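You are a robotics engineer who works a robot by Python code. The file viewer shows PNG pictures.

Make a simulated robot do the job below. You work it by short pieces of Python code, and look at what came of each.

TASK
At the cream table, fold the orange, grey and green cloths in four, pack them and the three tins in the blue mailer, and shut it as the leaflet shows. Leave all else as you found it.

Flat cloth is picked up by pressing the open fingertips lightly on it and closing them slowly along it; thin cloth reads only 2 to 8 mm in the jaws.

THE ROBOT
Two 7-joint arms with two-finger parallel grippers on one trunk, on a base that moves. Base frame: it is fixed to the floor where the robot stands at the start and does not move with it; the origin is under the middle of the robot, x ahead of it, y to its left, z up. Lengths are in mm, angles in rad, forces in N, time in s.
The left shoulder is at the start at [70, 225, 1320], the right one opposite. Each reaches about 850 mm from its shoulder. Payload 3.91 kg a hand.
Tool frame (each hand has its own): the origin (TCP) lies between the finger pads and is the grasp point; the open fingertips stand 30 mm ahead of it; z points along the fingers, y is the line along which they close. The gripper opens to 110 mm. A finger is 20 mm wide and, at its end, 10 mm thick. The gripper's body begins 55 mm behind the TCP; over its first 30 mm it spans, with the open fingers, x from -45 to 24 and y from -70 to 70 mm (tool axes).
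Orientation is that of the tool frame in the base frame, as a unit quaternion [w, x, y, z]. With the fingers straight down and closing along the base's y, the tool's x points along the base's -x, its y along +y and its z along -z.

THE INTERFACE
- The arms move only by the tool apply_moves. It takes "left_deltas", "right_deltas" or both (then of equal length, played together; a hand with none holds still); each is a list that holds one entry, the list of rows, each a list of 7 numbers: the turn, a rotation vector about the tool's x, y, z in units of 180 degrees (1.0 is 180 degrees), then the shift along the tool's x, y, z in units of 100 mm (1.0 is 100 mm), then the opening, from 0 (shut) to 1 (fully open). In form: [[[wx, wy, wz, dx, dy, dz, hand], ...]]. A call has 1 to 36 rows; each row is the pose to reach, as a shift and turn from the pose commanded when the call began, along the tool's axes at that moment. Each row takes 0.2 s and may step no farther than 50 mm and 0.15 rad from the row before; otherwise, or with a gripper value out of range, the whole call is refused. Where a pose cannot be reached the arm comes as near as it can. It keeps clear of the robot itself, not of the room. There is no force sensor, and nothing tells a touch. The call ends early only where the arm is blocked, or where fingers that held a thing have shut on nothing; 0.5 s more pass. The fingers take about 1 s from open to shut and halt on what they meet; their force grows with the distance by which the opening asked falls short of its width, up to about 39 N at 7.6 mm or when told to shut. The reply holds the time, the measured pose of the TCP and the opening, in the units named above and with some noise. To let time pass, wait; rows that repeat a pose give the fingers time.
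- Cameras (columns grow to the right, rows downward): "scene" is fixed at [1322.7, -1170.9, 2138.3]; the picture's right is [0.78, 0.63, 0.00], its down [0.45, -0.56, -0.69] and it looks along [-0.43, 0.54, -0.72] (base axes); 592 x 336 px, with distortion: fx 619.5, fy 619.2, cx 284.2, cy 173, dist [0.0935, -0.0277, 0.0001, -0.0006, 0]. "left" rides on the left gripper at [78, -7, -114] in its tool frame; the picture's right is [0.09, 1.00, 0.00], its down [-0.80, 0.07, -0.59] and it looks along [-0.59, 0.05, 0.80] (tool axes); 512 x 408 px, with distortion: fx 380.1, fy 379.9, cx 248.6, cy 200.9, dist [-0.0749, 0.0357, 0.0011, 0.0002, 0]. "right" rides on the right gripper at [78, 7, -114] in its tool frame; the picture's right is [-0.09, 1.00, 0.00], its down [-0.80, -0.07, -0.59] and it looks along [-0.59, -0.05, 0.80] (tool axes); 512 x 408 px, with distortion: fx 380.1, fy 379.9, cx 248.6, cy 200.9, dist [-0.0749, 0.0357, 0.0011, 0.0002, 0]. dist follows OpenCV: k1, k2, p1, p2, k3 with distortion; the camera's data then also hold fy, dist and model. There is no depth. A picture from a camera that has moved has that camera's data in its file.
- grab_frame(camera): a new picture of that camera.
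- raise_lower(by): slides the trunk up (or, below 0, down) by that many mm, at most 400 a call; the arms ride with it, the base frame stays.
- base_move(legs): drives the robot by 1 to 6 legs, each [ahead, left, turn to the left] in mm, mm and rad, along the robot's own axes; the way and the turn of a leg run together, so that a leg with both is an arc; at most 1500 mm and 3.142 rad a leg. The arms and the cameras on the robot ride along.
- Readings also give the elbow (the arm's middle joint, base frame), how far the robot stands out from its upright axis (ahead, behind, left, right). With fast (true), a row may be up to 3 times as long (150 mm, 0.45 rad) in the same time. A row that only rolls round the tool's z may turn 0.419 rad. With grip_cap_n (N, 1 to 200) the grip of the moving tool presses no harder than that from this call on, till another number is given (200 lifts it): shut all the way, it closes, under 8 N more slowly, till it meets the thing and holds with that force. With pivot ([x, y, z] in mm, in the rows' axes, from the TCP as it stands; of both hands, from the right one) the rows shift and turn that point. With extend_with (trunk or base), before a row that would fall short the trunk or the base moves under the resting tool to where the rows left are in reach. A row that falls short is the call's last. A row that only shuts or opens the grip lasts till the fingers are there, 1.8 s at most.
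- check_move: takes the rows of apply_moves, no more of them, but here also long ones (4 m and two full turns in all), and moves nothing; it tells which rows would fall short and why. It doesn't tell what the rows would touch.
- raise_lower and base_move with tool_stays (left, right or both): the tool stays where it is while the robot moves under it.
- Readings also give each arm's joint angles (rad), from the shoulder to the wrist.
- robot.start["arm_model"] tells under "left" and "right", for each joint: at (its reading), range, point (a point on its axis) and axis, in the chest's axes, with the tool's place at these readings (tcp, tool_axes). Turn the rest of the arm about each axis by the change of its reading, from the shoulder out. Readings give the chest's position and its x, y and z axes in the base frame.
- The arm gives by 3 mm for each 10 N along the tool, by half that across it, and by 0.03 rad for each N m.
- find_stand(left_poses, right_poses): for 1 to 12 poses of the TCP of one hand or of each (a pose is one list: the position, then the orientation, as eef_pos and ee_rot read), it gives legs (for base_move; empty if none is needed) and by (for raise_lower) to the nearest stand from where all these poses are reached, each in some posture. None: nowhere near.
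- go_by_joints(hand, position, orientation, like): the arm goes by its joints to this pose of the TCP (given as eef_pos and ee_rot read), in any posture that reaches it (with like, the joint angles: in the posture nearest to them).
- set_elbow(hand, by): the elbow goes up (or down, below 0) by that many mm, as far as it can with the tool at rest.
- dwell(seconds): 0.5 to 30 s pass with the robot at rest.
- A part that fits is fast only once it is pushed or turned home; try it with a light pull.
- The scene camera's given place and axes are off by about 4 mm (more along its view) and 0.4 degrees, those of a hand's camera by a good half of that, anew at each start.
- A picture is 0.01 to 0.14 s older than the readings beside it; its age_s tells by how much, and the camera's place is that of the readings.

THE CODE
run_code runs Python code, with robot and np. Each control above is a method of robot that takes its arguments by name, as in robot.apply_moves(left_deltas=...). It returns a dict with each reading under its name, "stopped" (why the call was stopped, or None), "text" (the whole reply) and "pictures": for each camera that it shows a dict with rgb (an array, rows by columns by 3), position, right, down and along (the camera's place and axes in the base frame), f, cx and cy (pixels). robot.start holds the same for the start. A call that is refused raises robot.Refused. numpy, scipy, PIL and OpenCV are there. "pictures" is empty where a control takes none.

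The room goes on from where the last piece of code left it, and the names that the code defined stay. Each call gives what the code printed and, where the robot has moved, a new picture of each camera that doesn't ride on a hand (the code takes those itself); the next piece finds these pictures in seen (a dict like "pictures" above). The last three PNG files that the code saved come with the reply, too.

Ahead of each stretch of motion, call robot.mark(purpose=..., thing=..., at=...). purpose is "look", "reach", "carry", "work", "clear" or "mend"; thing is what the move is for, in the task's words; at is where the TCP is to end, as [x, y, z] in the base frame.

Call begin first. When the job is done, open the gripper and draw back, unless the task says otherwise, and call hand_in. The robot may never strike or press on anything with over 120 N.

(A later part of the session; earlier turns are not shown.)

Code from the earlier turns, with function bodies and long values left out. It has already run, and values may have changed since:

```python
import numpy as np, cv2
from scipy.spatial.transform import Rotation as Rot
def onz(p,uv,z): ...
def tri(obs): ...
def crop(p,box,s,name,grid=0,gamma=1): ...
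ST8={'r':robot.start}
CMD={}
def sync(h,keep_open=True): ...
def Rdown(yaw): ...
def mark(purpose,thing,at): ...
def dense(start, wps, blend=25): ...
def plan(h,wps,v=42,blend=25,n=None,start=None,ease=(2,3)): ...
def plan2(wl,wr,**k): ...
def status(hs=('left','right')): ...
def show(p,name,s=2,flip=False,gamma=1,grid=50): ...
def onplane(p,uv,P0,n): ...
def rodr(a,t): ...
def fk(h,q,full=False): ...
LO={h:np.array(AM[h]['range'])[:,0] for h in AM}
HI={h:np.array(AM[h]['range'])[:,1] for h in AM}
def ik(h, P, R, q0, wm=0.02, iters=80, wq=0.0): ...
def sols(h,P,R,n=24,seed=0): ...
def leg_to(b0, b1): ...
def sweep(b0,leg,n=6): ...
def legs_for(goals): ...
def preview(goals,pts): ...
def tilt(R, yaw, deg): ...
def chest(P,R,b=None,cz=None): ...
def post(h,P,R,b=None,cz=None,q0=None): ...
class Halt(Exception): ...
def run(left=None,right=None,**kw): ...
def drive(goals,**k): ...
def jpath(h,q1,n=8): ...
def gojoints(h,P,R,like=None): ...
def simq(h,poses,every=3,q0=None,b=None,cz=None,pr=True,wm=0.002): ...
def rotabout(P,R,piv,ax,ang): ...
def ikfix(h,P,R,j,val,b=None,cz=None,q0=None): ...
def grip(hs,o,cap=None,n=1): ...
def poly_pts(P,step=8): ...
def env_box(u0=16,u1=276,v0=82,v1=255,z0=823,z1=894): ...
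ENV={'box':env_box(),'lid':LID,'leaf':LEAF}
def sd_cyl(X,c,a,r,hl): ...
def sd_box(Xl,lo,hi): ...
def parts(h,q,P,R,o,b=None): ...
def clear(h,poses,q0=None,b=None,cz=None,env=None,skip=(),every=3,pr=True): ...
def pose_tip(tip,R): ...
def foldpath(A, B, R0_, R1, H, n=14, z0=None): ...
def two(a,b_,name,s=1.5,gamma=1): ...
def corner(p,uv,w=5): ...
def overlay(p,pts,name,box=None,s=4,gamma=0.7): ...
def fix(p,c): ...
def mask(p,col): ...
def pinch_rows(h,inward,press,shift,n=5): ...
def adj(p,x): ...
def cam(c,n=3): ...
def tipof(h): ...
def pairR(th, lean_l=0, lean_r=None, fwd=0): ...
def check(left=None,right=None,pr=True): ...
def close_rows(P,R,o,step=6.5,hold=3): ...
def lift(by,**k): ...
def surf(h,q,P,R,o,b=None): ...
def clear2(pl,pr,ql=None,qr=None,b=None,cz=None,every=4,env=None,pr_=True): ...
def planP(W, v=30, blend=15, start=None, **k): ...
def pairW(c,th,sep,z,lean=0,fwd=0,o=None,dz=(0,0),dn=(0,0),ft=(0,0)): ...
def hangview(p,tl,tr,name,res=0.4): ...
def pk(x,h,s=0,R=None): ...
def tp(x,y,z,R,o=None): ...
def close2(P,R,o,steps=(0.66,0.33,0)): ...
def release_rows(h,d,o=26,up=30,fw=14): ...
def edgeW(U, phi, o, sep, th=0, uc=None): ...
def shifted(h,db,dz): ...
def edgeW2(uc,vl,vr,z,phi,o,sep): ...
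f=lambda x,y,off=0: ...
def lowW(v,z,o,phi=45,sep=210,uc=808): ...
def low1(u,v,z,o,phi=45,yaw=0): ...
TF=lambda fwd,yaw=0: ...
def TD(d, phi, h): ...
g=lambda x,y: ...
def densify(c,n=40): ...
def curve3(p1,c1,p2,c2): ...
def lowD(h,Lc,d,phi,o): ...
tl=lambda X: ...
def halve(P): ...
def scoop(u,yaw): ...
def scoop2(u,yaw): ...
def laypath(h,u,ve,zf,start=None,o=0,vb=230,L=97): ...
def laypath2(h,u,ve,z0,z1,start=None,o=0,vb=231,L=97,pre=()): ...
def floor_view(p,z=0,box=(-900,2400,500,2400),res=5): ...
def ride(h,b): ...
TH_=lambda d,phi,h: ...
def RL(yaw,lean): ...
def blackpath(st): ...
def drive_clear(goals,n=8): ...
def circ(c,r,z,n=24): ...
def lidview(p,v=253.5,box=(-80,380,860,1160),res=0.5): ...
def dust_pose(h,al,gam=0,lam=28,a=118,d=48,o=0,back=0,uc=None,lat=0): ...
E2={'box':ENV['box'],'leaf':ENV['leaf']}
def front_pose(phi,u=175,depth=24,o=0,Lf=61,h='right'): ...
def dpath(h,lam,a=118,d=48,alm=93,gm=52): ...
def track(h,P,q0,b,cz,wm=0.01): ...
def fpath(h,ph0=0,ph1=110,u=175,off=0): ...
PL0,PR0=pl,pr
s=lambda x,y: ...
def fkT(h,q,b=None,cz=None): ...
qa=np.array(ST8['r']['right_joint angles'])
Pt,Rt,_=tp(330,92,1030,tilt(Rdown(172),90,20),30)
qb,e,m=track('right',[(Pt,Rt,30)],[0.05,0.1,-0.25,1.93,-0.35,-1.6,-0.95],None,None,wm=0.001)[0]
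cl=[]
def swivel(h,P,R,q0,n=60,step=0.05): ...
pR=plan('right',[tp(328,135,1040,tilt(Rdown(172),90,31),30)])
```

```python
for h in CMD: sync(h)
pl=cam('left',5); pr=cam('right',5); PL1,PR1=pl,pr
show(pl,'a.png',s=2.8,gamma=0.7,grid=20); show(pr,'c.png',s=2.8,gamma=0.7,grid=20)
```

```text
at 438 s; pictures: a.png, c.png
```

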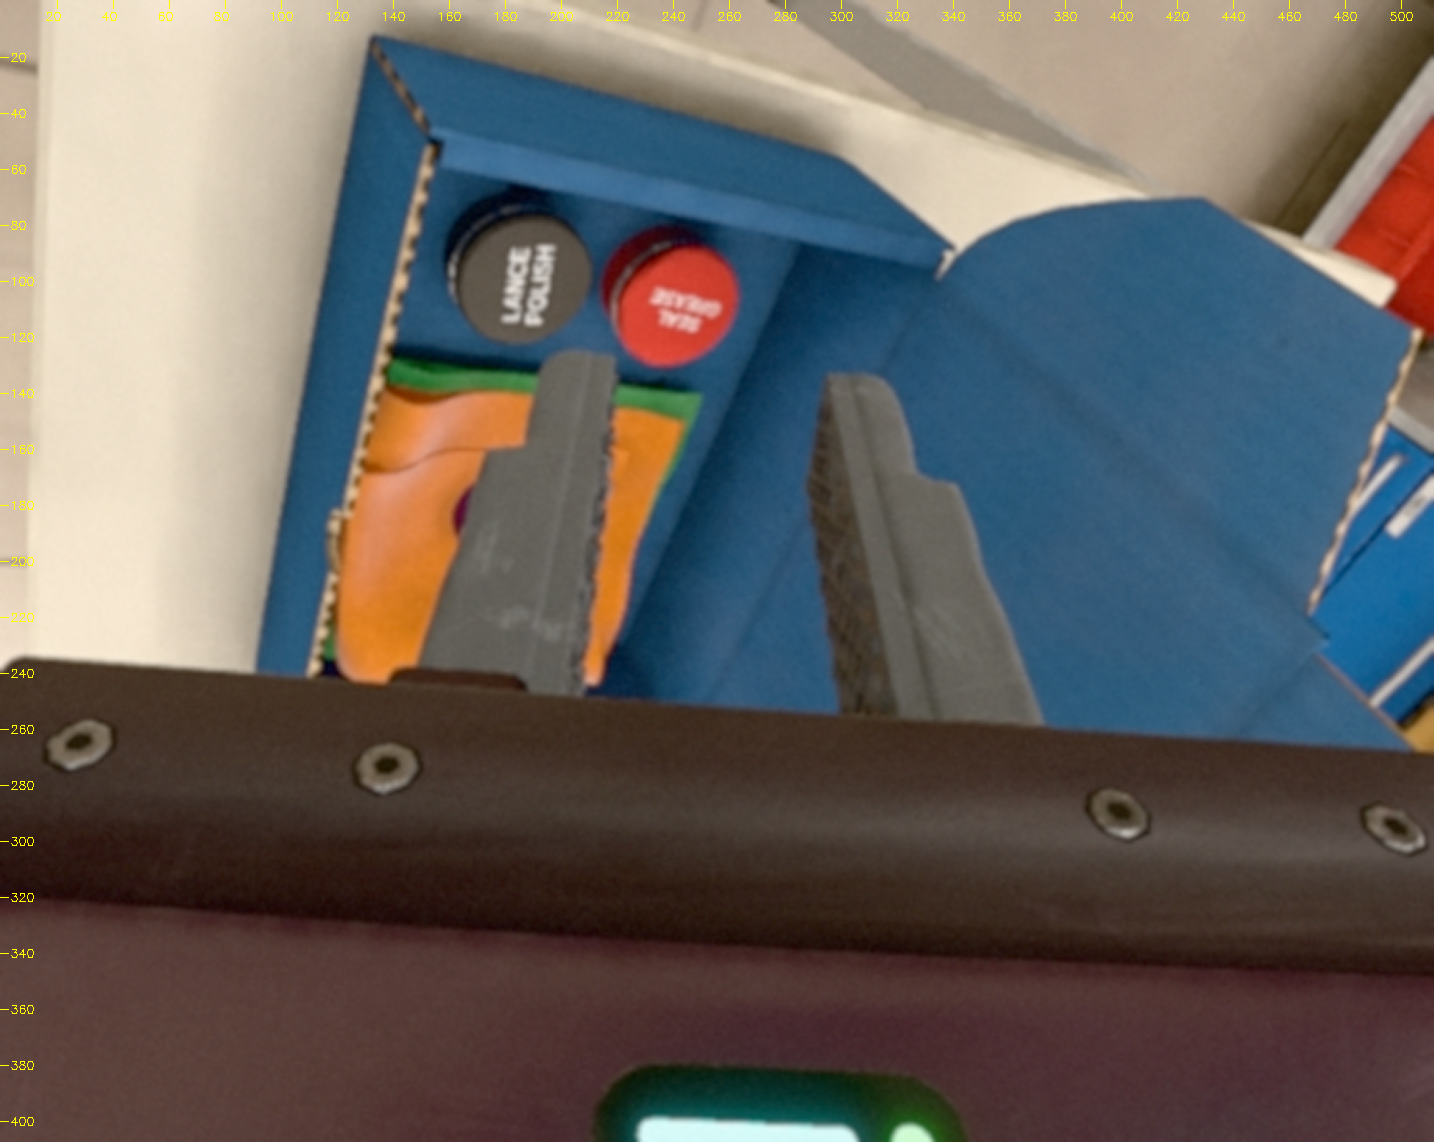

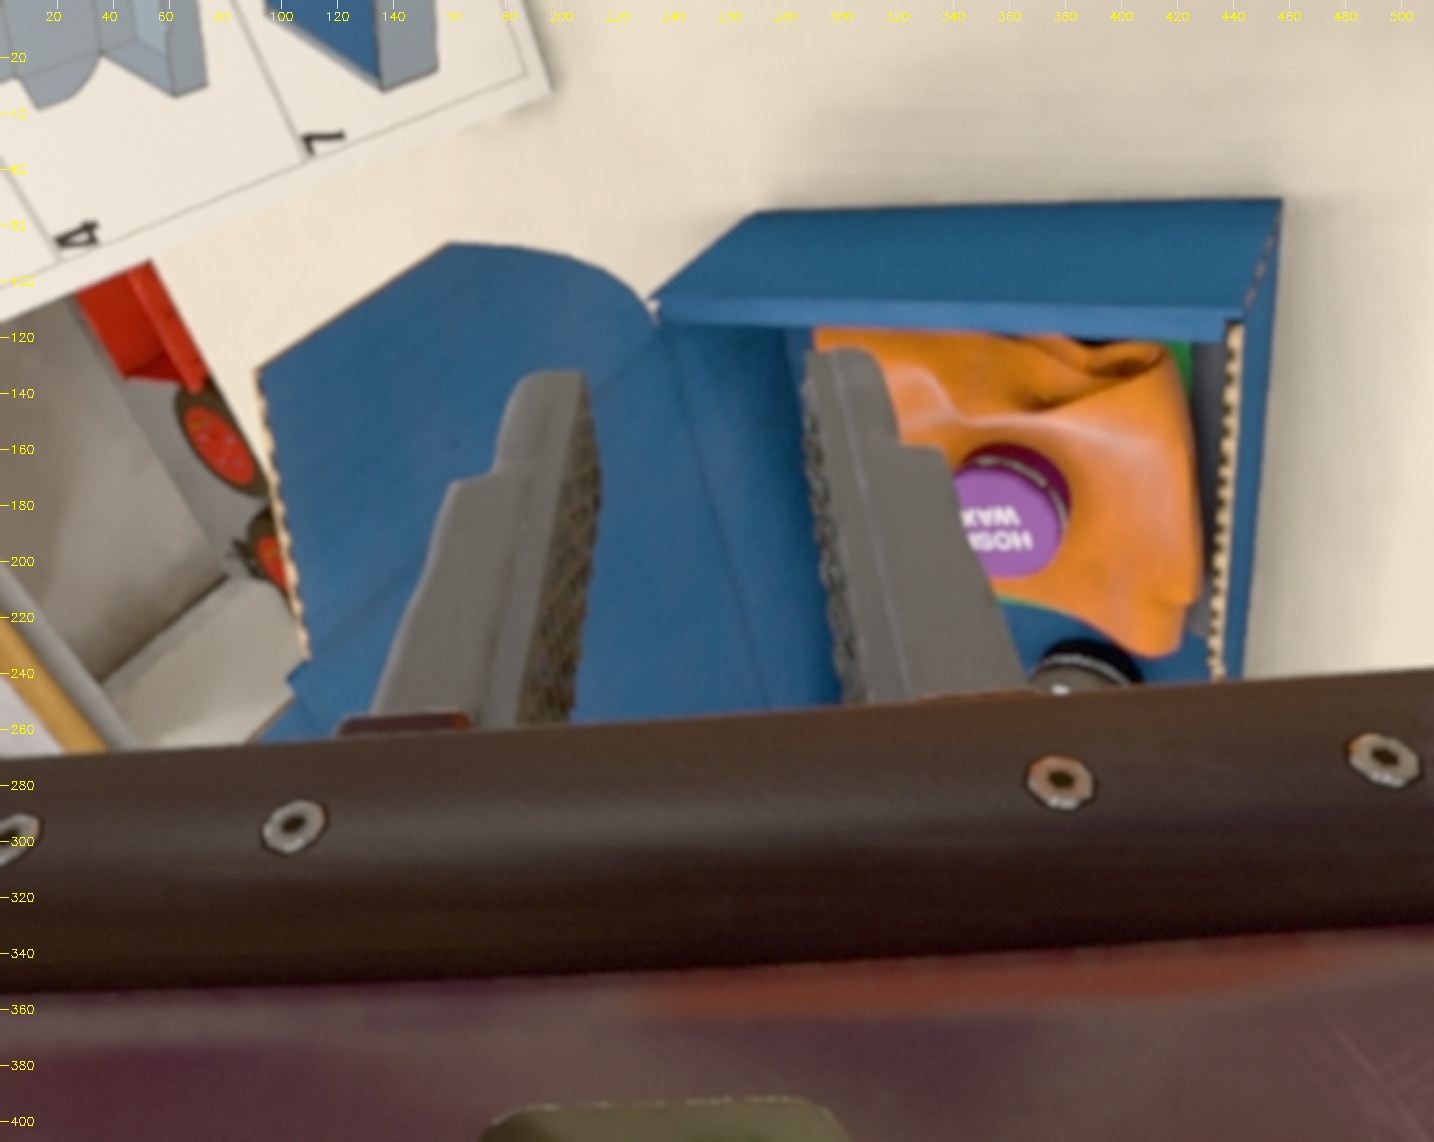

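```python
for nm,a_,b_ in [('L low',(955,120),(1203,197)),('L up',(1174,268),(1420,330)),('L in',(1066,622),(1310,612)),('L crease',(1083,660),(1329,636)),('L rear outer rim',(735,203),(956,247)),('L rear foot',(640,107),(838,156))]:
    print(nm,*tri([(PL0,s(*a_)),(PL1,s(*b_))]))
for nm,a_,b_ in [('R low',(365,245),(449,242)),('R up',(163,402),(258,372)),('R rear outer rim',(565,312),(648,298)),('R front outer rim',(1238,255),(1243,305)),('R front foot',(1213,150),(1281,199))]:
    print(nm,*tri([(PR0,s(*a_)),(PR1,s(*b_))]))
print('L rim',[np.round(onz(PL1,s(*p_),896),1) for p_ in [(956,247),(936,268),(430,128),(441,166),(318,675),(333,513)]], 'foot',[np.round(onz(PL1,s(*p_),820.5),1) for p_ in [(374,36),(838,156)]])
print('R rim',[np.round(onz(PR1,s(*p_),896),1) for p_ in [(648,298),(660,322),(1243,305),(1225,341),(1215,675)]], 'foot',[np.round(onz(PR1,s(*p_),820.5),1) for p_ in [(1281,199),(757,212)]])
for vv in (250,252,254):
    print(vv,'L',[np.round(onplane(PL1,s(*p_),[0,vv,0],np.array([0,1,0])),1) for p_ in [(1203,197),(1420,330),(1310,612),(1329,636),(1312,657),(1240,735),(945,285),(1100,425),(890,365),(720,670)]])
    print(vv,'R',[np.round(onplane(PR1,s(*p_),[0,vv,0],np.array([0,1,0])),1) for p_ in [(449,242),(258,372),(306,660),(287,680),(295,697),(660,335),(760,680)]])
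```

```text
L low [-34.08 247.19 970.6 ] [0.1 0.1]
L up [ -35.2   243.18 1038.01] [0.2 0.2]
L in [  27.27  247.82 1058.06] [0.9 0.9]
L crease [  27.97  245.25 1066.16] [0.3 0.3]
L rear outer rim [ 18.71 256.14 893.8 ] [0.3 0.3]
L rear foot [ 22.5  264.22 806.93] [0. 0.]
R low [326.05 256.76 966.26] [0.2 0.2]
R up [ 325.28  256.53 1032.83] [0.2 0.2]
R rear outer rim [274.25 257.33 892.05] [0.3 0.3]
R front outer rim [275.99  78.22 890.85] [1.4 1.4]
R front foot [276.3   79.05 818.88] [0.1 0.1]
L rim [array([ 17.7, 253.7, 896. ]), array([ 26.1, 250.1, 896. ]), array([ 18.9,  77.5, 896. ]), array([ 27.4,  82.3, 896. ]), array([204.8,  82.4, 896. ]), array([135.7,  75.7, 896. ])] foot [array([ 20.8,  80.6, 820.5]), array([ 19.1, 253.4, 820.5])]
R rim [array([276.6, 254.2, 896. ]), array([268.1, 251.9, 896. ]), array([280. ,  77.8, 896. ]), array([270.2,  81.3, 896. ]), array([157.5,  77.2, 896. ])] foot [array([277. ,  78.9, 820.5]), array([275.2, 254.1, 820.5])]
250 L [array([-33.7, 250. , 968.7]), array([ -34.3,  250. , 1035.1]), array([  28.7,  250. , 1058. ]), array([  29.9,  250. , 1064.9]), array([  36.3,  250. , 1065.4]), array([  63.4,  250. , 1065.7]), array([ 28.3, 250. , 903.3]), array([ 29.1, 250. , 981.3]), array([ 62. , 250. , 898.6]), array([214.9, 250. , 895.8])]
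250 R [array([328.8, 250. , 972.3]), array([ 327.5,  250. , 1036.6]), array([ 264. ,  250. , 1059.9]), array([ 263.5,  250. , 1066.3]), array([ 258.4,  250. , 1066.8]), array([265.5, 250. , 900.1]), array([104.5, 250. , 894.8])]
252 L [array([-33.5, 252. , 967.3]), array([ -34.1,  252. , 1034.3]), array([  29.4,  252. , 1057.3]), array([  30.6,  252. , 1064.3]), array([  37.1,  252. , 1064.7]), array([  64.4,  252. , 1065. ]), array([ 29. , 252. , 901.4]), array([ 29.8, 252. , 980.1]), array([ 63. , 252. , 896.6]), array([217. , 252. , 893.8])]
252 R [array([328.1, 252. , 970.5]), array([ 326.8,  252. , 1035.4]), array([ 262.6,  252. , 1058.9]), array([ 262.1,  252. , 1065.5]), array([ 257.,  252., 1066.]), array([264.2, 252. , 897.6]), array([101.5, 252. , 892.3])]
254 L [array([-33.3, 254. , 965.9]), array([ -33.8,  254. , 1033.4]), array([  30.1,  254. , 1056.7]), array([  31.3,  254. , 1063.6]), array([  37.8,  254. , 1064.1]), array([  65.4,  254. , 1064.4]), array([ 29.8, 254. , 899.5]), array([ 30.5, 254. , 978.8]), array([ 64. , 254. , 894.7]), array([219.2, 254. , 891.9])]
254 R [array([327.3, 254. , 968.8]), array([ 326. ,  254. , 1034.3]), array([ 261.2,  254. , 1058. ]), array([ 260.7,  254. , 1064.6]), array([ 255.5,  254. , 1065.1]), array([262.8, 254. , 895.1]), array([ 98.6, 254. , 889.7])]
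at 438 s; pictures: none, as the robot has not moved
```

```python
CZ=1065.; CV=251.5
FP=lambda ph,o=0,depth=24,u=125: front_pose(ph,u=u,depth=depth,o=o,Lf=59,h='left')
wl=[tp(70,170,1135,TF(18,0),34),tp(125,251,1146,TF(7,0),36)]
pA=plan('left',wl,blend=40)
pB=plan('left',[tp(125,252.5,1100,TF(6,0),36)],start=list(pA[-1]),v=22)
pC=[FP(p_) for p_ in np.linspace(8,104,15)]
clear('left',pA,every=3,env=ENV)
clear('left',pA+pB+pC,every=2,env=E2)
print(len(pA),len(pB),len(pC))
check(left=pA+pB+pC)
```

```text
0 [  15.   82. 1067.] [ 0.07  0.12 -0.28  1.96 -0.24 -1.57 -0.77] e 0.0 m 0.43
   3 [  56.  141. 1139.] [ 0.4  -0.08 -0.25  1.73 -0.28 -1.82 -0.98] e 0.0 m 0.19
   6 [ 108.  221. 1172.] [ 0.82 -0.23 -0.21  1.16 -0.21 -1.84 -1.06] e 0.0 m 0.16
   8 [ 125.  247. 1176.] [ 0.99 -0.27 -0.17  0.89 -0.18 -1.79 -1.08] e 0.0 m 0.13
left rows 9 clear {'box': (134.1, 'f-', 0), 'lid': (27.1, 'f+', 6), 'leaf': (273.1, 'f+', 8)} min margin 0.13 max err 0.0 j6min -1.87
   0 [  15.   82. 1067.] [ 0.07  0.12 -0.28  1.96 -0.24 -1.57 -0.77] e 0.0 m 0.43
   2 [  41.  120. 1113.] [ 0.28 -0.02 -0.26  1.83 -0.28 -1.74 -0.91] e 0.0 m 0.26
   4 [  73.  166. 1159.] [ 0.53 -0.14 -0.24  1.59 -0.27 -1.86 -1.03] e 0.0 m 0.14
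   6 [ 108.  221. 1172.] [ 0.82 -0.23 -0.21  1.16 -0.21 -1.84 -1.06] e 0.0 m 0.16
   8 [ 125.  247. 1176.] [ 0.99 -0.27 -0.17  0.89 -0.18 -1.79 -1.08] e 0.0 m 0.13
   10 [ 125.  248. 1157.] [ 0.97 -0.26 -0.18  0.85 -0.18 -1.75 -1.08] e 0.0 m 0.14
   12 [ 125.  249. 1134.] [ 0.96 -0.26 -0.19  0.81 -0.18 -1.7  -1.08] e 0.0 m 0.14
   14 [ 125.  242. 1129.] [ 0.9  -0.24 -0.22  0.9  -0.18 -1.7  -1.06] e 0.0 m 0.16
   16 [ 125.  227. 1125.] [ 0.69 -0.14 -0.39  1.25 -0.19 -1.59 -0.98] e 0.0 m 0.27
   18 [ 125.  214. 1118.] [ 0.58  0.05 -0.6   1.47 -0.12 -1.42 -0.85] e 0.0 m 0.45
   20 [ 125.  202. 1108.] [ 0.62  0.28 -0.94  1.59  0.09 -1.23 -0.69] e 0.0 m 0.68
   22 [ 125.  194. 1095.] [ 0.8   0.42 -1.4   1.6   0.5  -1.09 -0.61] e 0.0 m 0.82
   24 [ 125.  188. 1080.] [ 0.91  0.35 -1.78  1.46  0.96 -0.97 -0.65] e 0.0 m 0.5
   26 [ 125.  187. 1065.] [ 0.87  0.22 -1.94  1.18  1.27 -0.8  -0.68] e 0.0 m 0.2
   28 [ 125.  188. 1049.] [ 0.73  0.02 -1.95  0.73  1.4  -0.58 -0.56] e 0.0 m 0.06
left rows 29 clear {'box': (67.5, 'j6', 28), 'leaf': (255.6, 'f+', 13)} min margin 0.06 max err 0.0 j6min -1.87
9 5 15
every row is in reach
at 438 s; pictures: scene
```

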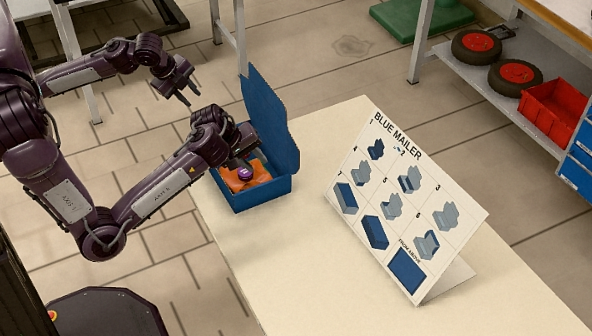

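```python
mark('reach','blue mailer front flap',pB[-1][0])
run(left=pA)
pl=cam('left',5); PL2=pl
show(pl,'a.png',s=2.8,gamma=0.7,grid=20)
```

```text
left pos [ 124.49  246.14 1176.  ] err [-0.51 -1.2   0.22] rot err [-0.1 -0.  -0. ] open 35.6 elbow [   5.19 -105.03 1262.  ] q [0.967, -0.267, -0.157, 0.934, -0.239, -1.813, -1.038]
t 441.4 base [ 149.24 -422.15] 89.97 chest z 1409.0 stopped None
at 441 s; pictures: scene, a.png
```

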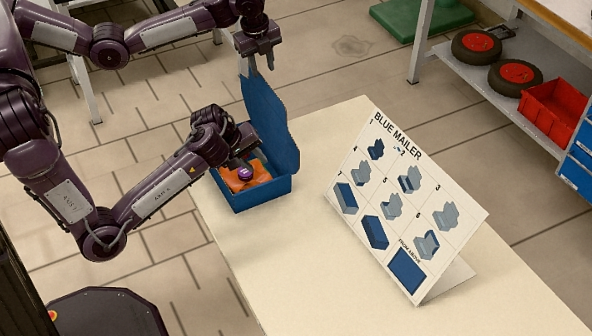

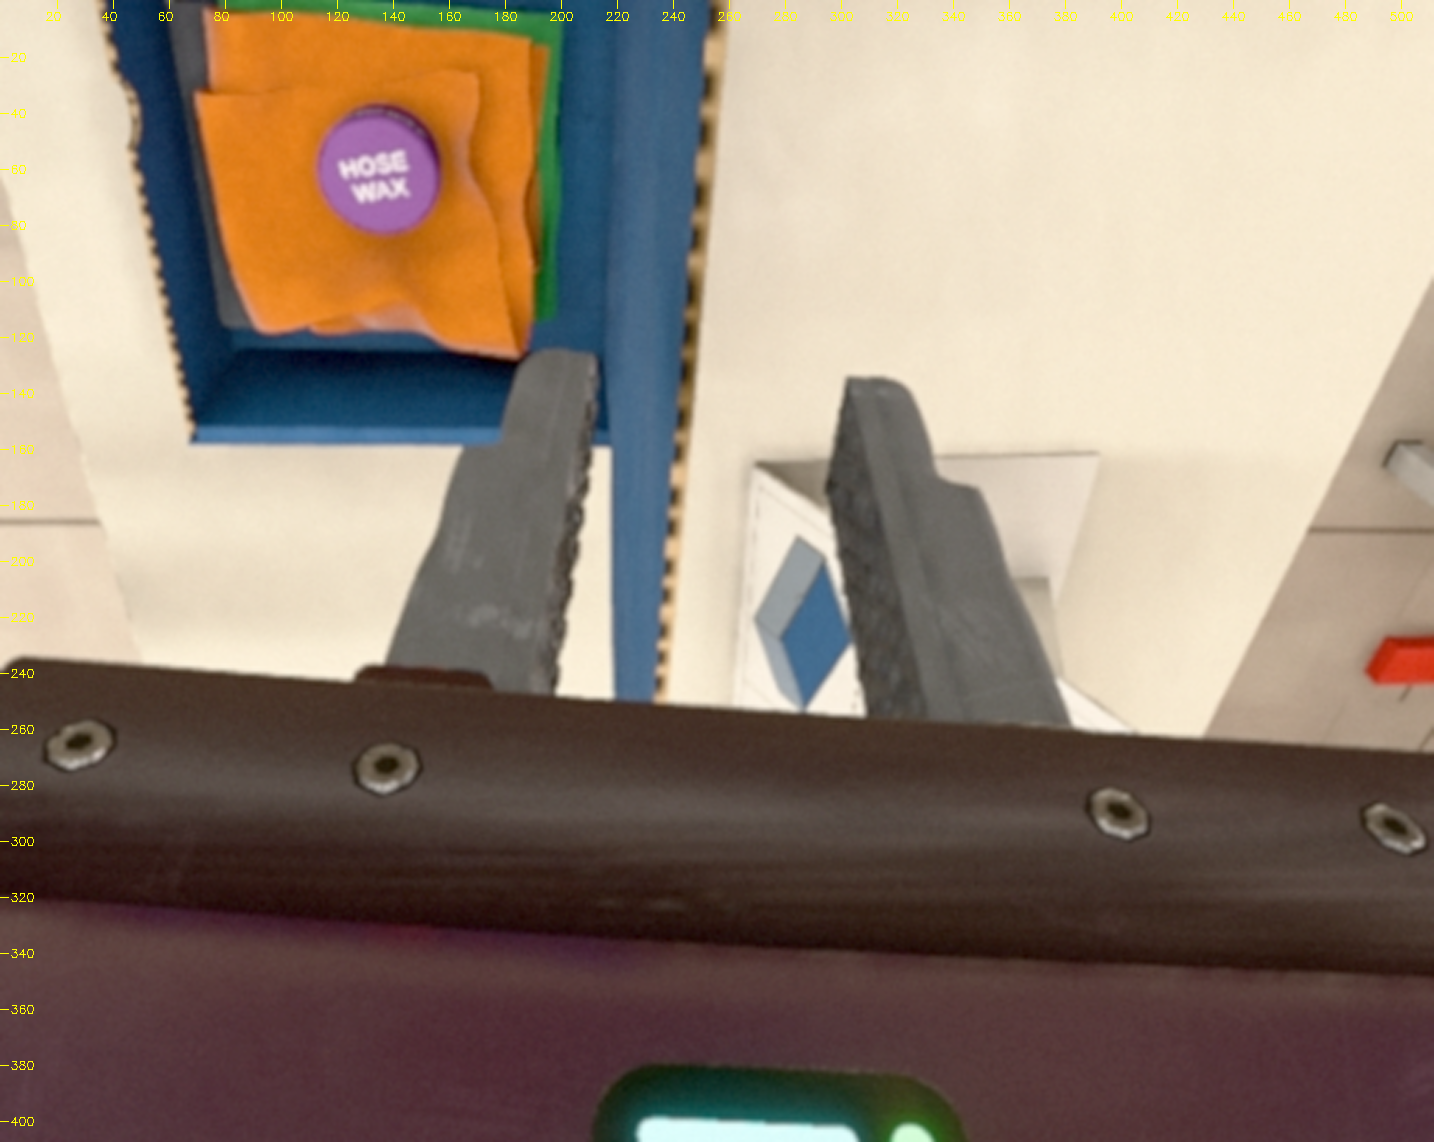

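```python
print('edge',[np.round(onz(PL2,s(*p_),1124),1) for p_ in [(708,5),(727,5),(684,350),(698,350),(655,695),(667,695)]])
print('grey',[np.round(onz(PL2,s(*p_),833),1) for p_ in [(172,10),(222,325)]],'floor corner',np.round(onz(PL2,s(232,350),825),1))
print('orange',[np.round(onz(PL2,s(*p_),855),1) for p_ in [(197,92),(258,332),(522,357),(205,10)]])
print('rim',[np.round(onz(PL2,s(*p_),896),1) for p_ in [(190,442),(197,428),(108,10),(610,445),(610,428)]])
print(PL2['position'])
```

```text
edge [array([  70.7,  245.8, 1124. ]), array([  70.5,  248.5, 1124. ]), array([ 124.2,  246.8, 1124. ]), array([ 124.1,  249.2, 1124. ]), array([ 204.2,  247. , 1124. ]), array([ 204.3,  249.6, 1124. ])]
grey [array([126.9,  84.6, 833. ]), array([254.9,  82.8, 833. ])] floor corner [270.8  82.8 825. ]
orange [array([150.9,  95.3, 855. ]), array([247.7, 103.9, 855. ]), array([257., 215., 855.]), array([122.4, 102.8, 855. ])]
rim [array([277.8,  81.1, 896. ]), array([271.2,  85. , 896. ]), array([116.8,  83.8, 896. ]), array([277.1, 252.4, 896. ]), array([268.8, 252.1, 896. ])]
[  46.73  222.6  1287.53]
at 441 s; pictures: none, as the robot has not moved
```

```python
CV=250.
pB=plan('left',[tp(125,250.0,1100,TF(6,0),36)],v=24,ease=(1,2))
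mark('reach','blue mailer front flap',pB[-1][0])
if check(left=pB):
    run(left=pB)
    grip(['left'],1.0,cap=14)
pl=cam('left',3)
show(pl,'a.png',s=2,gamma=0.7,grid=20)
```

```text
every row is in reach
left pos [ 123.81  245.72 1129.9 ] err [-1.19 -1.14  0.06] rot err [ 0.1 -0.1 -0. ] open 35.6 elbow [   0.96 -110.23 1250.  ] q [0.923, -0.25, -0.178, 0.88, -0.243, -1.724, -1.03]
t 442.5 base [ 149.33 -422.11] 89.97 chest z 1409.0 stopped None
left pos [ 124.3   245.84 1130.2 ] err [-0.7  -1.03  0.36] rot err [-0.2  0.2  0.1] open 2.6 elbow [   1.46 -108.91 1252.  ] q [0.932, -0.251, -0.18, 0.867, -0.241, -1.726, -1.028]
t 445.3 base [ 149.24 -422.15] 89.97 chest z 1409.0 stopped None
at 445 s; pictures: scene, a.png
```

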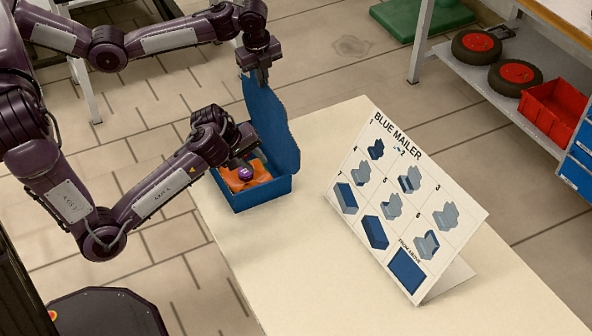

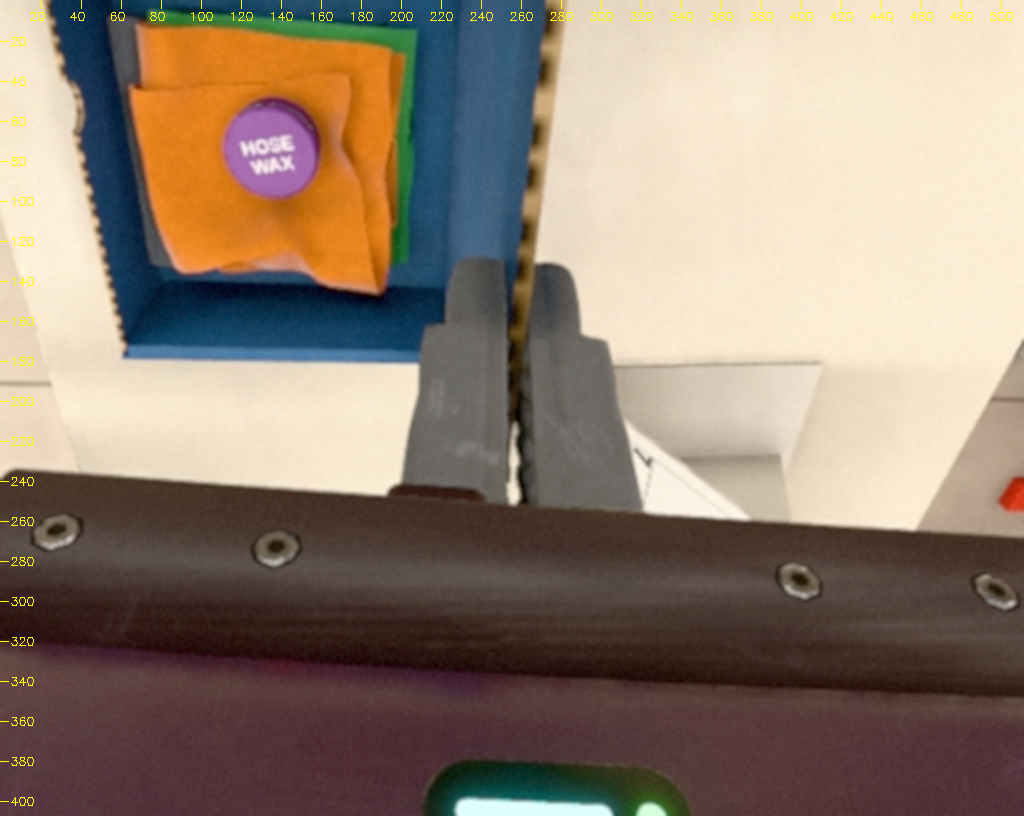

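```python
def ease(n,a=2,b=3):
    w=np.array([min(1,(i+1)/(a+.5),(n-i)/(b+.5)) for i in range(n)]); return np.cumsum(w)/w.sum()
pC=[]
for t_ in ease(15,1,2):
    ph=6+94*t_; P,R,o=FP(ph,o=1.0); P=P+np.array([0,3.6*(1-t_)+1.0*t_,0.5*t_]); pC.append((P,R,o))
print(max(np.degrees(Rot.from_matrix(a_[1].T@b_[1]).magnitude()) for a_,b_ in zip(pC,pC[1:])))
clear('left',pC,every=2,env=E2)
if check(left=pC):
    mark('work','blue mailer front flap',pC[-1][0])
    run(left=pC)
pl=cam('left',3); ps=cam('scene',5)
show(pl,'a.png',s=2,gamma=0.7,grid=20); crop(ps,(170,40,330,230),6,'b.png',grid=10,gamma=0.8)
```

```text
6.778846153846163
   0 [ 125.  242. 1129.] [ 0.86 -0.23 -0.23  0.96 -0.25 -1.68 -1.  ] e 0.0 m 0.17
   2 [ 125.  227. 1124.] [ 0.67 -0.11 -0.41  1.28 -0.24 -1.56 -0.9 ] e 0.0 m 0.29
   4 [ 125.  213. 1117.] [ 0.59  0.09 -0.64  1.49 -0.16 -1.38 -0.77] e 0.0 m 0.49
   6 [ 125.  202. 1106.] [ 0.66  0.32 -1.01  1.6   0.09 -1.21 -0.61] e 0.0 m 0.73
   8 [ 125.  193. 1093.] [ 0.86  0.43 -1.5   1.59  0.53 -1.09 -0.55] e 0.0 m 0.83
   10 [ 125.  188. 1079.] [ 0.97  0.34 -1.87  1.43  1.   -0.99 -0.6 ] e 0.0 m 0.46
   12 [ 125.  186. 1063.] [ 0.9   0.19 -2.02  1.14  1.31 -0.84 -0.63] e 0.0 m 0.16
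   14 [ 125.  187. 1054.] [ 0.8   0.09 -2.02  0.89  1.39 -0.71 -0.59] e 0.0 m 0.07
left rows 15 clear {'box': (84.7, 'j6', 14), 'leaf': (268.1, 'body', 0)} min margin 0.07 max err 0.0 j6min -1.68
every row is in reach
left pos [ 124.14  186.54 1054.  ] err [-0.86 -0.45 -0.21] rot err [-0.4 -0.1 -0. ] open 2.6 elbow [ -92.28 -146.74 1191.  ] q [0.784, 0.113, -1.955, 0.937, 1.395, -0.648, -0.641]
t 449.2 base [ 149.33 -422.11] 89.97 chest z 1408.7 stopped None
at 449 s; pictures: scene, a.png, b.png
```

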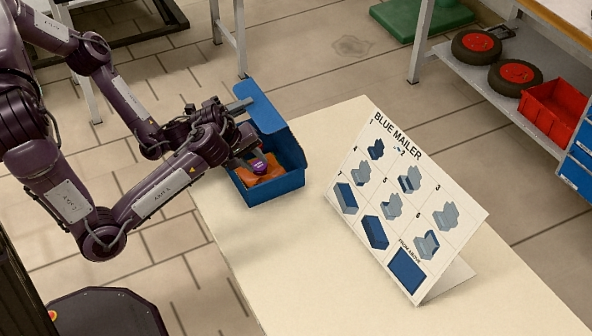

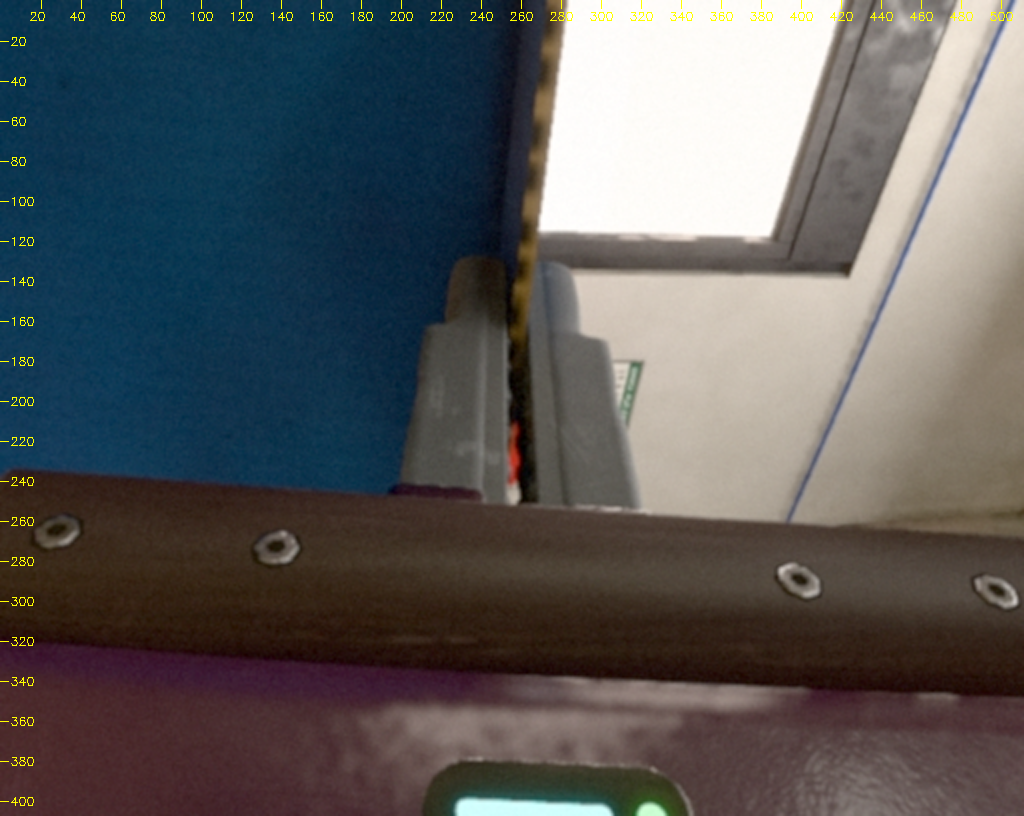

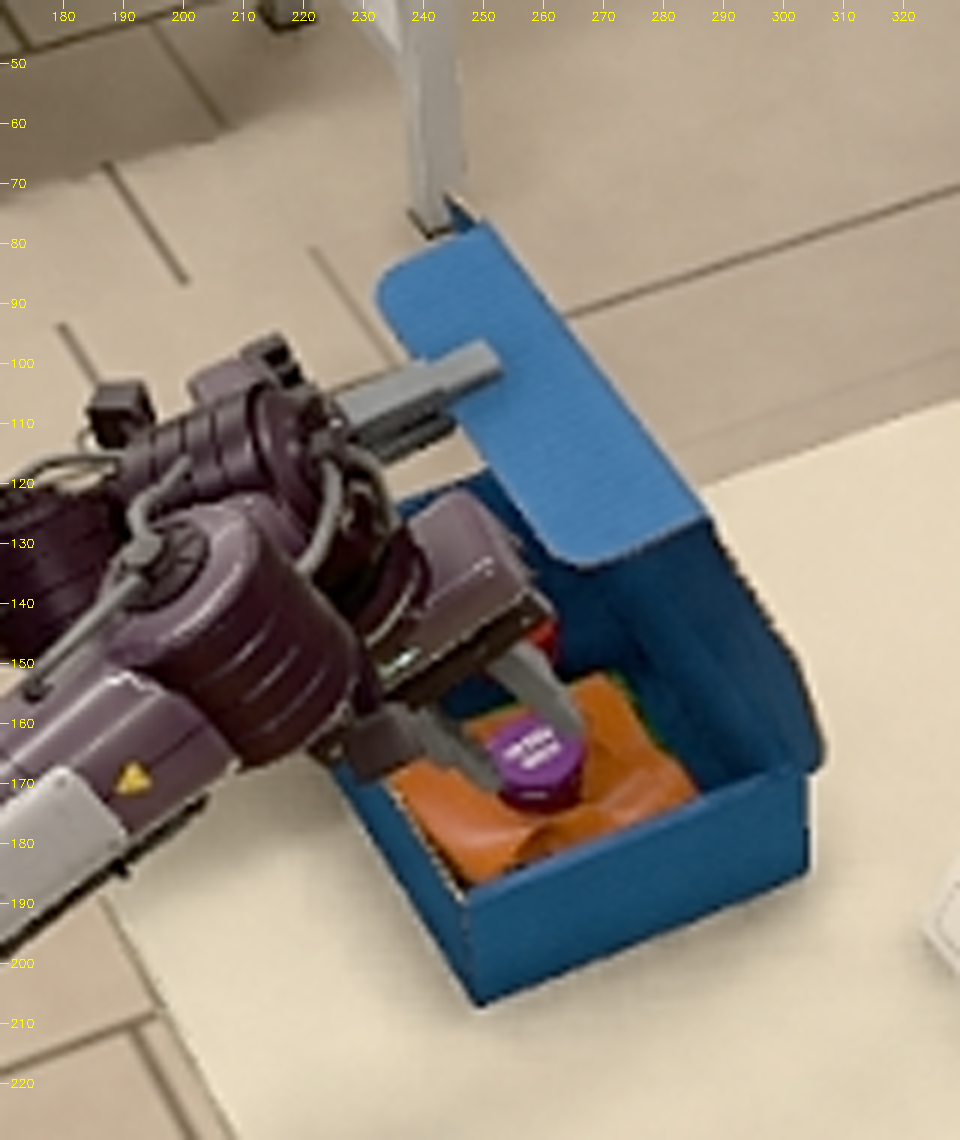

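```python
pr=cam('right',5); PR2=pr
show(pr,'c.png',s=2.8,gamma=0.7,grid=20)
q_=lambda x,y:(170+x/6-0.5,40+y/6-0.5)
print('front foot',onz(ps,q_(480,1005),820.5),'rear foot',onz(ps,q_(810,868),820.5),'front rim',onz(ps,q_(466,898),896))
```

```text
front foot [273.34 127.07 820.5 ] rear foot [267.2  304.27 820.5 ] front rim [272.77 123.77 896.  ]
at 449 s; pictures: c.png
```

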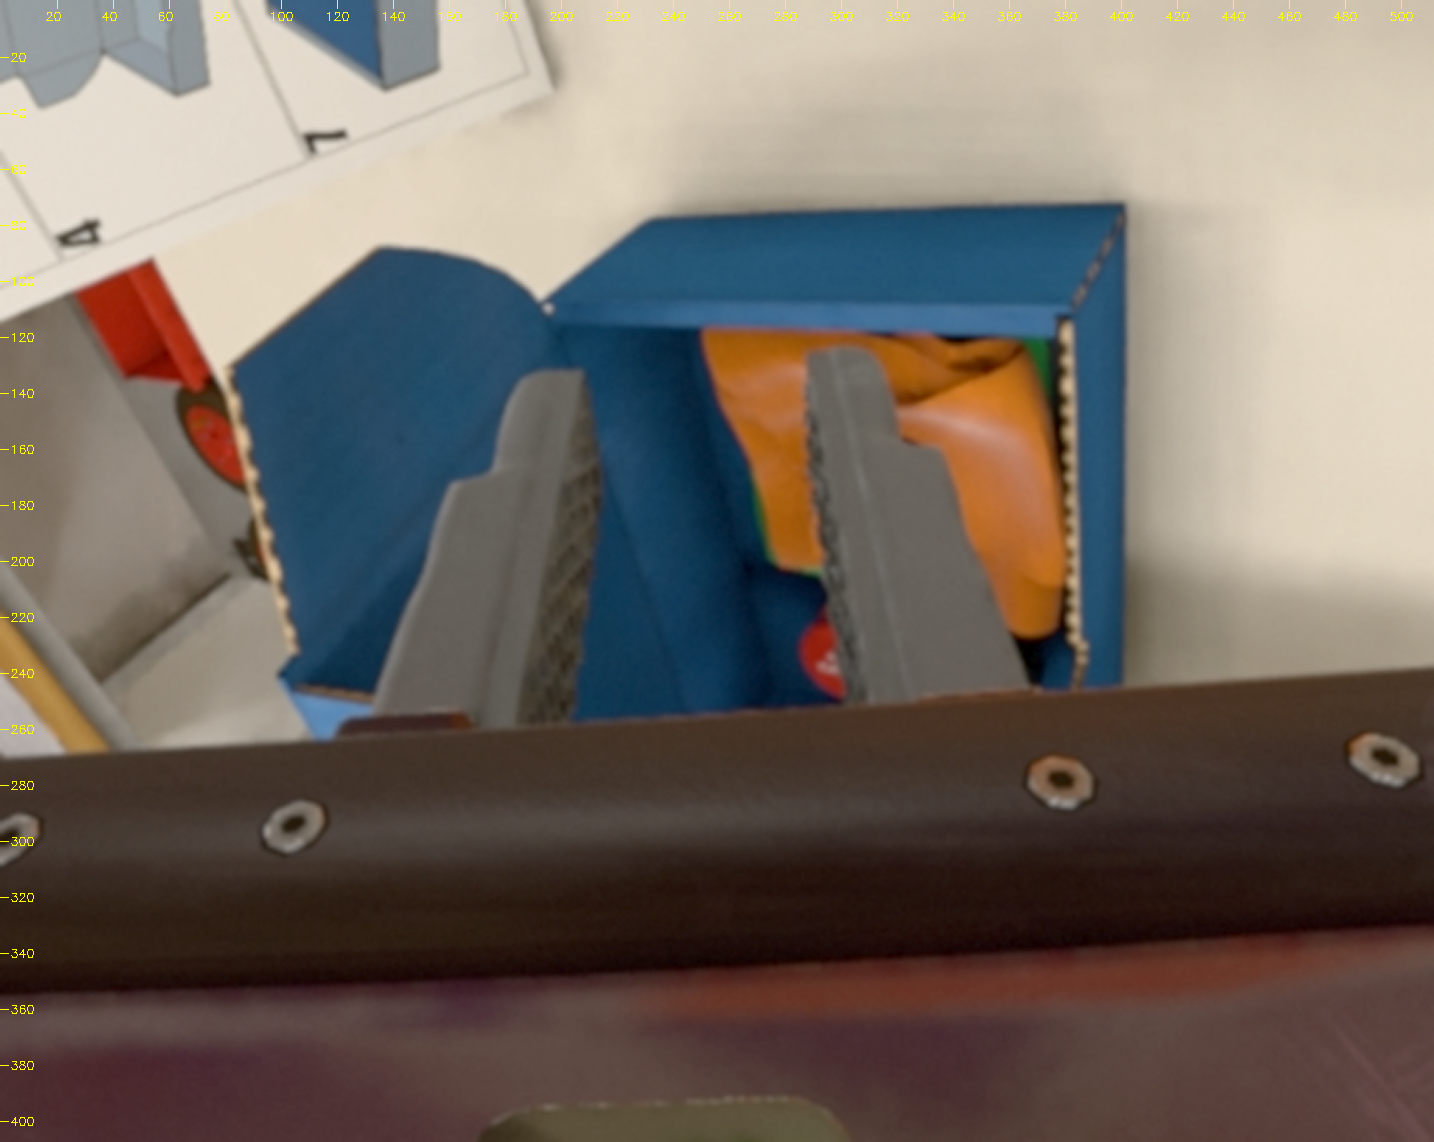

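```python
print('front foot',onz(PR2,s(1125,204),820.5),'front rim',onz(PR2,s(1072,305),896),onz(PR2,s(1058,336),896),'notch',onz(PR2,s(1072,638),896))
print('rear foot on u=275',onplane(PR2,s(650,219),[275.2,0,0],np.array([1,0,0])),'rear rim',onplane(PR2,s(543,300),[276.6,0,0],np.array([1,0,0])))
print('rear foot',onz(PR2,s(650,219),820.5), 'rear rim', onz(PR2,s(543,300),896))
print('crease',onplane(PR2,s(279,677),[263.5,0,0],np.array([1,0,0])),'up',onplane(PR2,s(230,368),[327,0,0],np.array([1,0,0])))
print(tri([(PR2,s(1125,204)),(ps,q_(480,1005))]),tri([(PR2,s(650,219)),(ps,q_(810,868))]),tri([(PR2,s(279,677)),(ps,q_(712,518))]))
```

```text
front foot [275.5  123.05 820.5 ] front rim [277.83 119.02 896.  ] [268.71 122.93 896.  ] notch [161.14 121.12 896.  ]
rear foot on u=275 [275.2  299.79 826.42] rear rim [276.6  296.25 900.56]
rear foot [272.86 304.36 820.5 ] rear rim [274.3  300.73 896.  ]
crease [ 263.5   252.72 1067.01] up [ 327.    261.84 1036.15]
(array([278.31, 123.25, 827.06]), array([1.7, 1.7])) (array([275.25, 299.23, 829.02]), array([1.3, 1.3])) (array([ 264.97,  250.99, 1067.59]), array([0.3, 0.3]))
at 449 s; pictures: none, as the robot has not moved
```

```python
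P,R,o=CMD['left']
pD=[(P+[0,0.5,-3],R,1.0),(P+[0,1,-5],R,1.0)]
if check(left=pD):
    mark('clear','blue mailer front flap',pD[-1][0])
    run(left=pD+[(pD[-1][0],R,70)])
pl=cam('left',3); pr=cam('right',3); ps=cam('scene',5); PL3,PR3,PS3=pl,pr,ps
two(pl,pr,'a.png',gamma=0.7); crop(ps,(170,40,330,230),6,'b.png',grid=10,gamma=0.8)
```

```text
every row is in reach
left pos [ 123.62  187.95 1049.7 ] err [-1.38 -0.04  0.49] rot err [0.3 0.2 0. ] open 69.9 elbow [ -86.48 -147.42 1190.  ] q [0.782, 0.091, -1.983, 0.885, 1.396, -0.658, -0.609]
t 450.7 base [ 149.33 -422.11] 89.97 chest z 1409.0 stopped None
at 451 s; pictures: scene, a.png, b.png
```

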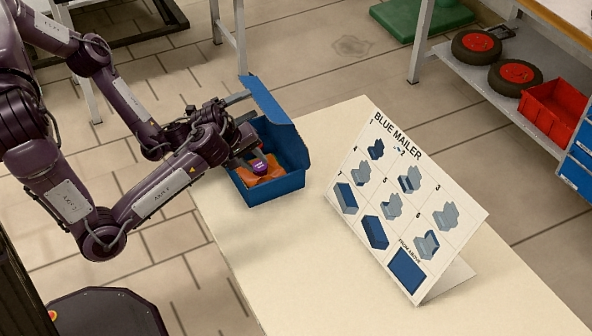

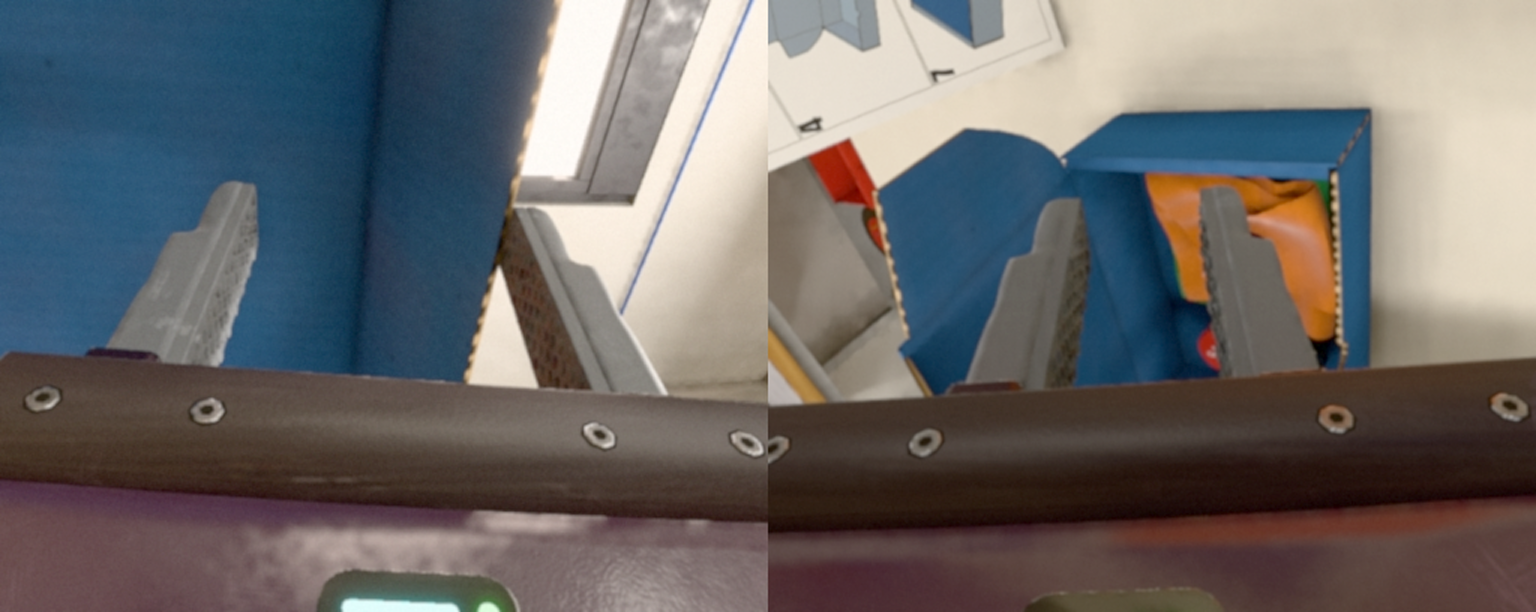

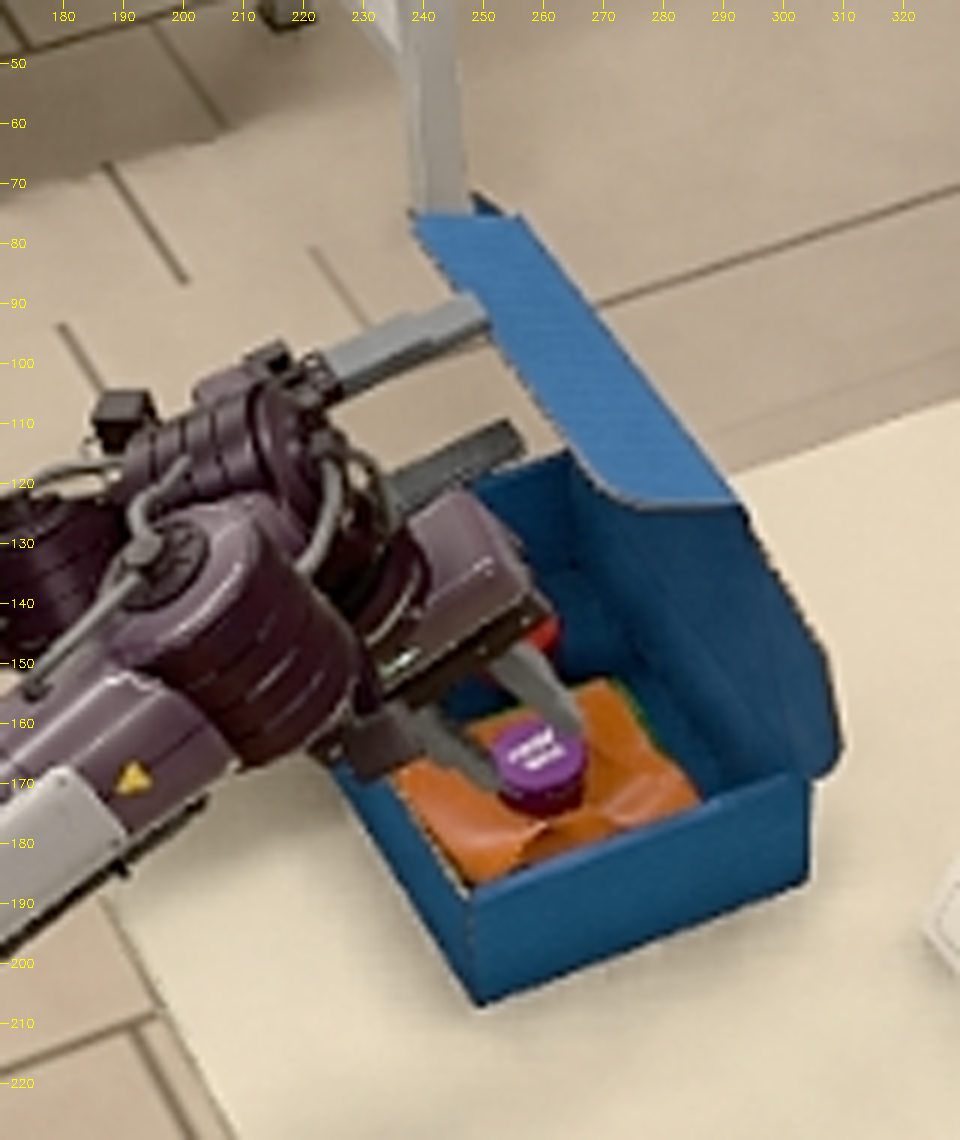

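```python
P,R,o=CMD['left']
wl=[(P+[-4,-22,4],TF(96,0),70),tp(60,175,1070,TF(60,0),50),tp(0,185,1065,TF(32,0),36)]
pE=plan('left',wl,blend=20)
clear2(pE,[tuple(CMD['right'])],every=1,env=E2)
check(left=pE)
```

```text
0 [ 122.  174. 1052.] [ 0.78  0.15 -1.96  1.02  1.39 -0.68 -0.68] e 0.0 m 0.07
   1 [ 112.  164. 1058.] [ 0.81  0.26 -1.92  1.24  1.35 -0.74 -0.76] e 0.0 m 0.11
   2 [  99.  160. 1064.] [ 0.84  0.37 -1.87  1.44  1.24 -0.84 -0.78] e 0.0 m 0.23
   3 [  86.  156. 1071.] [ 0.87  0.48 -1.8   1.6   1.07 -0.94 -0.74] e 0.0 m 0.39
   4 [  74.  153. 1078.] [ 0.86  0.59 -1.68  1.74  0.82 -1.03 -0.65] e 0.0 m 0.65
   5 [  60.  150. 1084.] [ 0.77  0.67 -1.44  1.84  0.44 -1.1  -0.5 ] e 0.0 m 0.68
   6 [  44.  154. 1086.] [ 0.6   0.67 -1.08  1.86 -0.   -1.13 -0.38] e 0.0 m 0.65
   7 [  28.  160. 1088.] [ 0.44  0.54 -0.71  1.83 -0.41 -1.19 -0.34] e 0.0 m 0.69
   8 [  14.  164. 1089.] [ 0.38  0.37 -0.44  1.76 -0.7  -1.27 -0.35] e 0.0 m 0.74
   9 [   5.  168. 1090.] [ 0.38  0.24 -0.28  1.71 -0.86 -1.35 -0.39] e 0.0 m 0.61
   10 [  -0.  169. 1090.] [ 0.38  0.18 -0.21  1.68 -0.92 -1.4  -0.42] e 0.0 m 0.55
left rows 11 clear {'box': (93.8, 'body', 0), 'leaf': (271.4, 'f-', 0)} min margin 0.07 max err 0.0 j6min -1.4
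   0 [ 328.  120. 1066.] [ 0.19  0.21 -0.09  1.83 -1.01 -1.37 -0.27] e 0.0 m 0.46
   1 [ 328.  120. 1066.] [ 0.19  0.21 -0.09  1.83 -1.   -1.37 -0.28] e 0.0 m 0.46
   2 [ 328.  120. 1066.] [ 0.19  0.21 -0.09  1.83 -0.99 -1.37 -0.29] e 0.0 m 0.47
   3 [ 328.  120. 1066.] [ 0.19  0.21 -0.09  1.83 -0.99 -1.37 -0.3 ] e 0.0 m 0.48
   4 [ 328.  120. 1066.] [ 0.18  0.2  -0.09  1.83 -0.98 -1.37 -0.31] e 0.0 m 0.49
   5 [ 328.  120. 1066.] [ 0.18  0.2  -0.09  1.83 -0.97 -1.37 -0.31] e 0.0 m 0.49
   6 [ 328.  120. 1066.] [ 0.18  0.2  -0.09  1.84 -0.97 -1.38 -0.32] e 0.0 m 0.5
   7 [ 328.  120. 1066.] [ 0.18  0.2  -0.09  1.84 -0.96 -1.38 -0.33] e 0.0 m 0.51
   8 [ 328.  120. 1066.] [ 0.18  0.2  -0.09  1.84 -0.95 -1.38 -0.34] e 0.0 m 0.51
   9 [ 328.  120. 1066.] [ 0.18  0.2  -0.09  1.84 -0.95 -1.38 -0.35] e 0.0 m 0.52
   10 [ 328.  120. 1066.] [ 0.17  0.19 -0.08  1.84 -0.94 -1.38 -0.35] e 0.0 m 0.53
right rows 11 clear {'box': (137.8, 'f+', 10), 'leaf': (262.1, 'f-', 10)} min margin 0.46 max err 0.0 j6min -1.38
arm-arm (110.1, 'body', 0) camera index -1.31 -1.33
every row is in reach
at 451 s; pictures: scene
```

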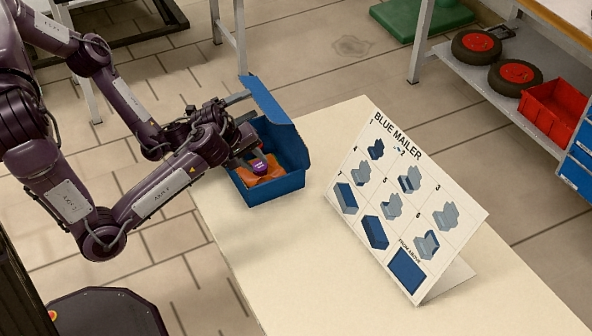

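```python
mark('reach','blue mailer dust flap',pE[-1][0])
run(left=pE)
pl=cam('left',5); pr=cam('right',5); ps=cam('scene',7); PL4,PR4,PS4=pl,pr,ps
show(pl,'a.png',s=2.8,gamma=0.7,grid=20); show(pr,'c.png',s=2.8,gamma=0.7,grid=20); crop(ps,(170,40,330,230),6,'b.png',grid=10,gamma=0.8)
```

```text
left pos [  -0.53  168.22 1091.  ] err [-0.53 -0.88  0.56] rot err [ 0.1 -0.   0.1] open 35.6 elbow [-122.02 -229.24 1139.  ] q [0.365, 0.164, -0.188, 1.702, -0.906, -1.417, -0.454]
t 453.9 base [ 149.24 -422.15] 89.97 chest z 1408.7 stopped None
at 454 s; pictures: scene, a.png, c.png, b.png
```

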